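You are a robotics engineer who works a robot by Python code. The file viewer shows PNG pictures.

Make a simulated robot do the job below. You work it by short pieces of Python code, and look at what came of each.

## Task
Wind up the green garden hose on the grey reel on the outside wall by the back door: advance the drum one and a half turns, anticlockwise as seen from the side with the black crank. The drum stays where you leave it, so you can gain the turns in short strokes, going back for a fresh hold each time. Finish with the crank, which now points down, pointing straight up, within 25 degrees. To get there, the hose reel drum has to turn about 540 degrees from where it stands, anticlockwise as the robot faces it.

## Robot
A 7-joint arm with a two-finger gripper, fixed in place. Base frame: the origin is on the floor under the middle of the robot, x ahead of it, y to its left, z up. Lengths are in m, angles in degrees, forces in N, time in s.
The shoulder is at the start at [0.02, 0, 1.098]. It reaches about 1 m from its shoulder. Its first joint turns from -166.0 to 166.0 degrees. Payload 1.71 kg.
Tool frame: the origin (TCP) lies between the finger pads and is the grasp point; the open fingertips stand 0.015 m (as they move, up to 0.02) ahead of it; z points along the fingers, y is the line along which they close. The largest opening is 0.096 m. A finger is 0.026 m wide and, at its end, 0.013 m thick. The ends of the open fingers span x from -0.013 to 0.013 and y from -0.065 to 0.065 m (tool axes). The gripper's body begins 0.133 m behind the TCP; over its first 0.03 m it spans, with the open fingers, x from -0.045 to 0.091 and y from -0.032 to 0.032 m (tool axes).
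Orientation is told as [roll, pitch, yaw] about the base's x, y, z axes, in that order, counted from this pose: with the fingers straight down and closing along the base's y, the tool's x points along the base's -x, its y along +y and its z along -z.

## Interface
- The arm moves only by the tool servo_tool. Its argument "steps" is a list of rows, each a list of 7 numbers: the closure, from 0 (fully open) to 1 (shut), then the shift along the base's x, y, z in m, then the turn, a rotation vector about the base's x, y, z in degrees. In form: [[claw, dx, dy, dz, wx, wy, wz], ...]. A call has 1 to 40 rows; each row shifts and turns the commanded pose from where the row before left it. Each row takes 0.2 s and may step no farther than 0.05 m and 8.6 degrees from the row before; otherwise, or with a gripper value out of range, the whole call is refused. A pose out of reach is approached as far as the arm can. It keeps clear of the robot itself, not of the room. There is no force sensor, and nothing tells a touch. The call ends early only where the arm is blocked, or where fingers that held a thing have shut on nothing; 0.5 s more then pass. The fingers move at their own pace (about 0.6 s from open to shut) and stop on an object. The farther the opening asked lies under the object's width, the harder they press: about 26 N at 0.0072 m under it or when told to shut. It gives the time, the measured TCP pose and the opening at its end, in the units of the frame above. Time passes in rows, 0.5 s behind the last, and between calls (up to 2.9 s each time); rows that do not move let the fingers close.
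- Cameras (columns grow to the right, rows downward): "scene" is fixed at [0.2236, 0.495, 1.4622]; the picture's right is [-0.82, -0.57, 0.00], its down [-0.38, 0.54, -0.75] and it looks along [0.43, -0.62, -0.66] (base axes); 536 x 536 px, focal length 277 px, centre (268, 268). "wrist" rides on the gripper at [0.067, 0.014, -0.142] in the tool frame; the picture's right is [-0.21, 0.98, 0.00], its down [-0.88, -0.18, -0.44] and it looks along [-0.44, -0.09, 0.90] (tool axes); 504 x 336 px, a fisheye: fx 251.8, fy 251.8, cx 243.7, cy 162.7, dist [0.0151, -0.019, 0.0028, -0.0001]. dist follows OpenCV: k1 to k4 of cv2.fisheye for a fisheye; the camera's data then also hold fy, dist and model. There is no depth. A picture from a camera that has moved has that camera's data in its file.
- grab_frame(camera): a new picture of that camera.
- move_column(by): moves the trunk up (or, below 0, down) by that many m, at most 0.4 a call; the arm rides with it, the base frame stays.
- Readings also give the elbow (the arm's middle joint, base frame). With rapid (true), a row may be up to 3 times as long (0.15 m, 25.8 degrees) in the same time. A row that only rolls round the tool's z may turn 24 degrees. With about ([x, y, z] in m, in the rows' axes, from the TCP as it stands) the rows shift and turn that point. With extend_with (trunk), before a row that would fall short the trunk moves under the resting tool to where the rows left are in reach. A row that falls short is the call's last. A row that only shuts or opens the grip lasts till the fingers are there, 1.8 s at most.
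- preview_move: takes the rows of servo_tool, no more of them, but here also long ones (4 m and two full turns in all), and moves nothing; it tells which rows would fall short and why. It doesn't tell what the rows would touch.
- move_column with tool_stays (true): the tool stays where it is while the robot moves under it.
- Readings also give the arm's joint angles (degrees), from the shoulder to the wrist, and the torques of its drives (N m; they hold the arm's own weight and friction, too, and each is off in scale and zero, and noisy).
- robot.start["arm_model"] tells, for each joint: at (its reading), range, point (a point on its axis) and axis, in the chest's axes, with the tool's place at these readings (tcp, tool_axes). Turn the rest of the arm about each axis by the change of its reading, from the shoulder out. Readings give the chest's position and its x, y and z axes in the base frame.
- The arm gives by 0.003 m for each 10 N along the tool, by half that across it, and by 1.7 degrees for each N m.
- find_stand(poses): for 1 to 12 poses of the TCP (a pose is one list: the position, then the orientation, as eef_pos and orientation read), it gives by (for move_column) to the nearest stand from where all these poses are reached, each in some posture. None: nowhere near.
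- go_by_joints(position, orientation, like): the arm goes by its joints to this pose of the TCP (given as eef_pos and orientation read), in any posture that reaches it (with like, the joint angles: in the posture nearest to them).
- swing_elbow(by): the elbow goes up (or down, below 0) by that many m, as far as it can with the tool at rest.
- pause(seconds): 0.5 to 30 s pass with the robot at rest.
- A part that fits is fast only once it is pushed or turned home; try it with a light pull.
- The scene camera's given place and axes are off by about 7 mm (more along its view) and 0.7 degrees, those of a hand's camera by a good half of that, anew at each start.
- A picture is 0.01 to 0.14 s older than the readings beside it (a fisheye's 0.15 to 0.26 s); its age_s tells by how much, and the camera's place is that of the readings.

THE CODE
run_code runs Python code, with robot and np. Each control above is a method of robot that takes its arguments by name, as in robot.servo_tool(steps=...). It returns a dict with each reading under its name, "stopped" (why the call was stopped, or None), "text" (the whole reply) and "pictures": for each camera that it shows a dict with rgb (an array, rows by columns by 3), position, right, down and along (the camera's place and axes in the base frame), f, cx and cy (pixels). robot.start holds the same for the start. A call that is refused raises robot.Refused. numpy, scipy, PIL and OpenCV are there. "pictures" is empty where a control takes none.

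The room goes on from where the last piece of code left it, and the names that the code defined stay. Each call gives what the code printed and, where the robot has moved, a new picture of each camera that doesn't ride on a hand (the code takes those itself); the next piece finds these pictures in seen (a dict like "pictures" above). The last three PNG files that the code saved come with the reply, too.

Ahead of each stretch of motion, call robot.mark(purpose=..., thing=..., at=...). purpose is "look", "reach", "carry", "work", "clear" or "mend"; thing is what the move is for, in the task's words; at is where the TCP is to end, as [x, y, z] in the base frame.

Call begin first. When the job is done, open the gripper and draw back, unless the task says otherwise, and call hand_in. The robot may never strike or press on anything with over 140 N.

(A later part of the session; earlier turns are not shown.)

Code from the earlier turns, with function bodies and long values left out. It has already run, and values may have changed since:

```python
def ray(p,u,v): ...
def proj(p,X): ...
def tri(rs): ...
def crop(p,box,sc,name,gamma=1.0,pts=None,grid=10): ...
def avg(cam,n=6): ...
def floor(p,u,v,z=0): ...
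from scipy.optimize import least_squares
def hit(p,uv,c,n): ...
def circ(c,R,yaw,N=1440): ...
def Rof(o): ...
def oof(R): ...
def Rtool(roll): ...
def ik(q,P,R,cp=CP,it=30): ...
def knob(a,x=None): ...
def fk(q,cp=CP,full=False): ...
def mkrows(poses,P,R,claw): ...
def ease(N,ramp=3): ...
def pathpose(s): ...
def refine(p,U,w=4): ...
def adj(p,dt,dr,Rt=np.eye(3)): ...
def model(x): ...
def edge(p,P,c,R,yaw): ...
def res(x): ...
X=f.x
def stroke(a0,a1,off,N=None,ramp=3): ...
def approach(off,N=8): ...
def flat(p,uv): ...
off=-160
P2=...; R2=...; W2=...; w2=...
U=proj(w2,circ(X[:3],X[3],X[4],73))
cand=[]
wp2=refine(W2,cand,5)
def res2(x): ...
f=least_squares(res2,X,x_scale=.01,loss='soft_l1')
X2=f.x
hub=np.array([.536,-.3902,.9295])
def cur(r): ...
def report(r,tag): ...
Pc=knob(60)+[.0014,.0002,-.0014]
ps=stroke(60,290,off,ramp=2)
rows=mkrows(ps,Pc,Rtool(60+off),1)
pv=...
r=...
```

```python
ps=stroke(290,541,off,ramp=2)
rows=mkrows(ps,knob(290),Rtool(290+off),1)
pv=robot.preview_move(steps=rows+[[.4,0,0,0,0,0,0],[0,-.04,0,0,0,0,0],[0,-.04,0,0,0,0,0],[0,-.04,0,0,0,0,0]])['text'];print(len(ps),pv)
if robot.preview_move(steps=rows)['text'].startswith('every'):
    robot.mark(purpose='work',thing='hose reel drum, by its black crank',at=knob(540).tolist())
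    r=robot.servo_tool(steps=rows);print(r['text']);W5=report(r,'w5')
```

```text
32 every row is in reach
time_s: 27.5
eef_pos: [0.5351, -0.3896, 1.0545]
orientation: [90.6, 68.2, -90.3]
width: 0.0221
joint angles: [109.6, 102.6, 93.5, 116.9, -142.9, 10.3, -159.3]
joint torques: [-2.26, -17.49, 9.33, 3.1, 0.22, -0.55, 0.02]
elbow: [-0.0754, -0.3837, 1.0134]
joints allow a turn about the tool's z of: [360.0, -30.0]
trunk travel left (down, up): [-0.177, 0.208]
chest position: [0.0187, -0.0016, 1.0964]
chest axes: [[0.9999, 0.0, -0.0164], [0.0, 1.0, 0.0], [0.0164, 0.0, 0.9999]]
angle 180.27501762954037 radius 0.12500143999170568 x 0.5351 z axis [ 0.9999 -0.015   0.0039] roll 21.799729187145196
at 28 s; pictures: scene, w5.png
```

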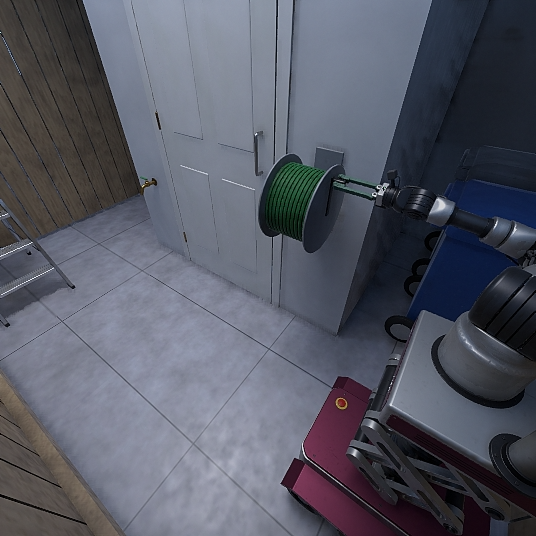

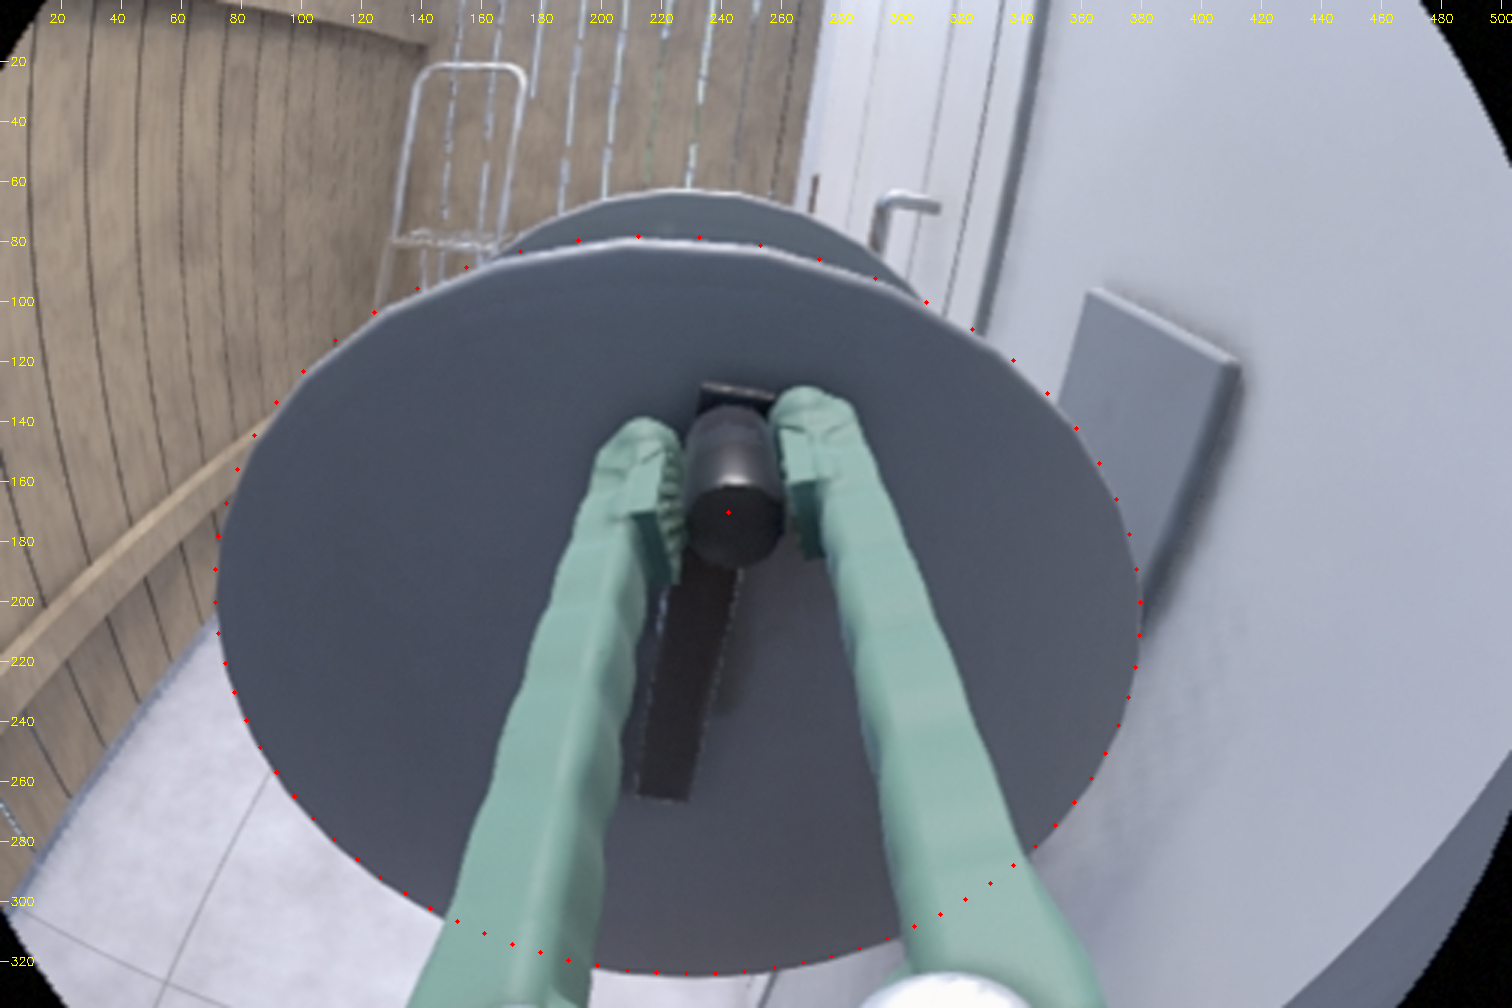

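```python
rows=[[.4,0,0,0,0,0,0],[.25,-.015,0,0,0,0,0],[.1,-.03,0,0,0,0,0],[0,-.035,0,0,0,0,0],[0,-.03,0,0,0,0,0],[0,-.015,0,0,0,0,0]]
pv=robot.preview_move(steps=rows)['text'];print(pv)
if pv.startswith('every'):
    robot.mark(purpose='clear',thing='black crank of the hose reel',at=(cur(r)[0]-[.125,0,0]).tolist())
    r=robot.servo_tool(steps=rows);print(r['text'])
    W6=avg('wrist',2);w6=adj(W6,X2[16:19],X2[19:22],cur(r)[1])
    crop(W6,(0,0,504,336),3,'w6.png',0.7,pts=proj(w6,[knob(180,.521),knob(180,.565),[.565,hub[1],hub[2]],knob(155,.565),knob(205,.565)]),grid=20)
```

```text
every row is in reach
time_s: 29.6
eef_pos: [0.4114, -0.3881, 1.0513]
orientation: [89.5, 69.0, -90.7]
width: 0.0957
joint angles: [128.5, 94.6, 85.8, 126.6, -140.0, -2.0, -157.1]
joint torques: [-0.43, -17.72, 11.63, 0.64, 0.12, -1.03, -0.12]
elbow: [-0.1987, -0.3385, 1.0618]
joints allow a turn about the tool's z of: [360.0, -30.0]
trunk travel left (down, up): [-0.177, 0.208]
chest position: [0.019, -0.0019, 1.0964]
chest axes: [[0.9999, 0.0, -0.0167], [0.0, 1.0, 0.0002], [0.0167, -0.0002, 0.9999]]
at 30 s; pictures: scene, w6.png
```

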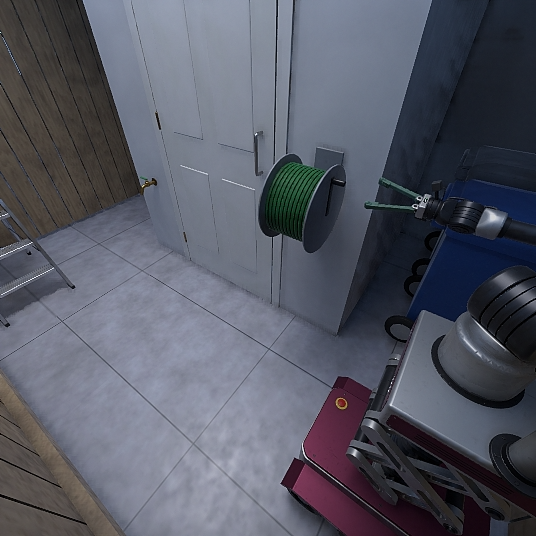

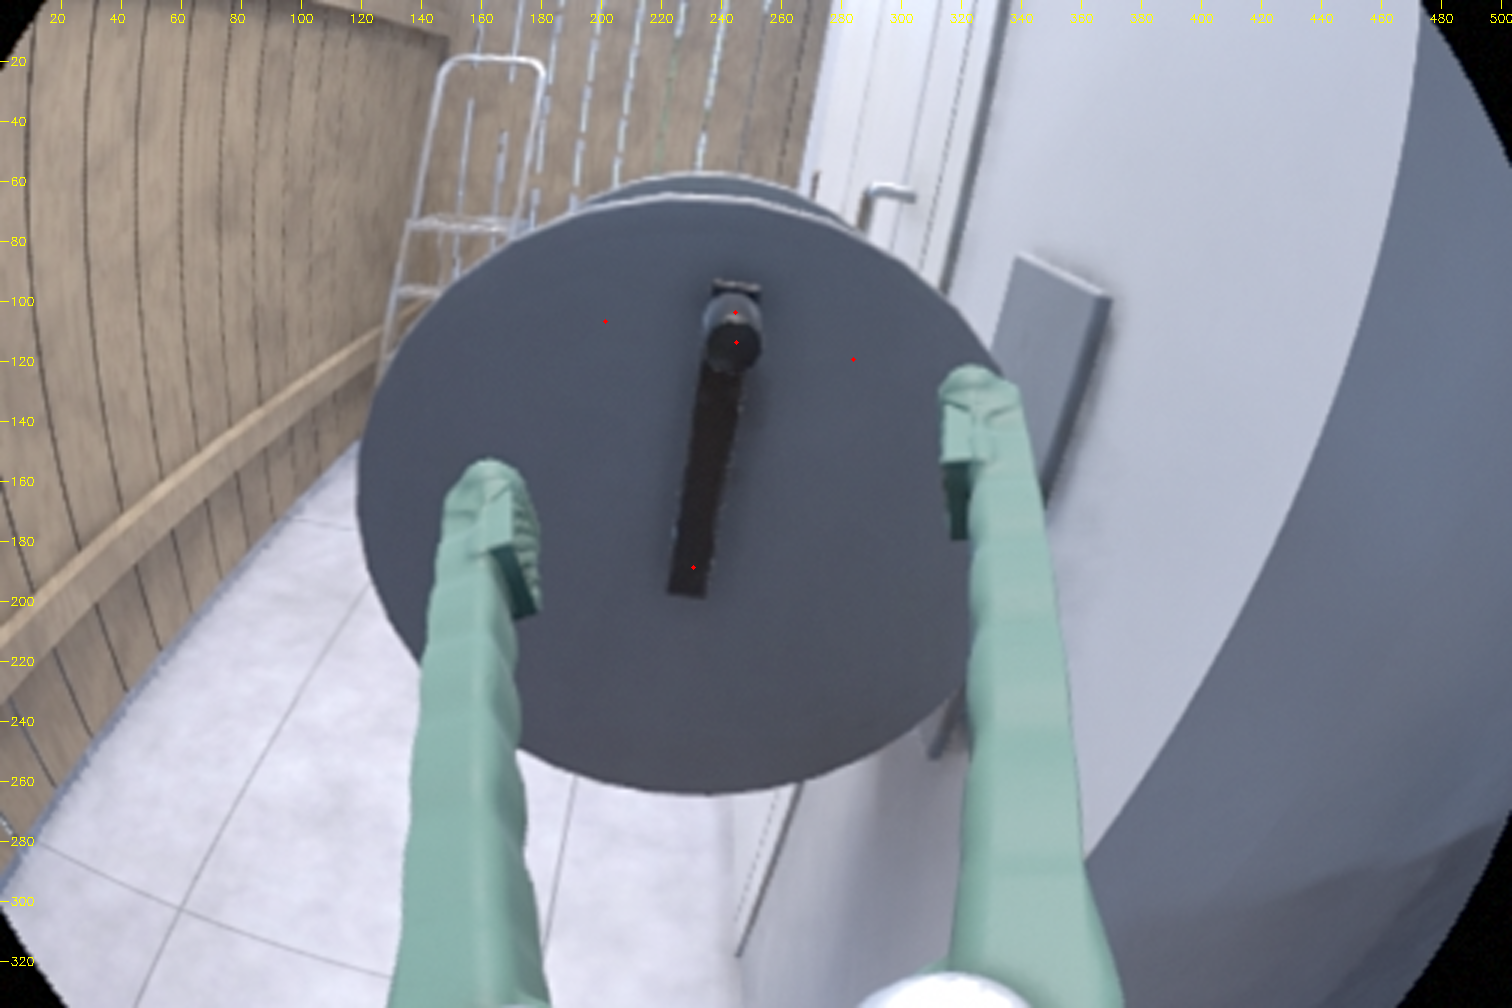

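Request:
hand_in()

```text
Handed in.
```

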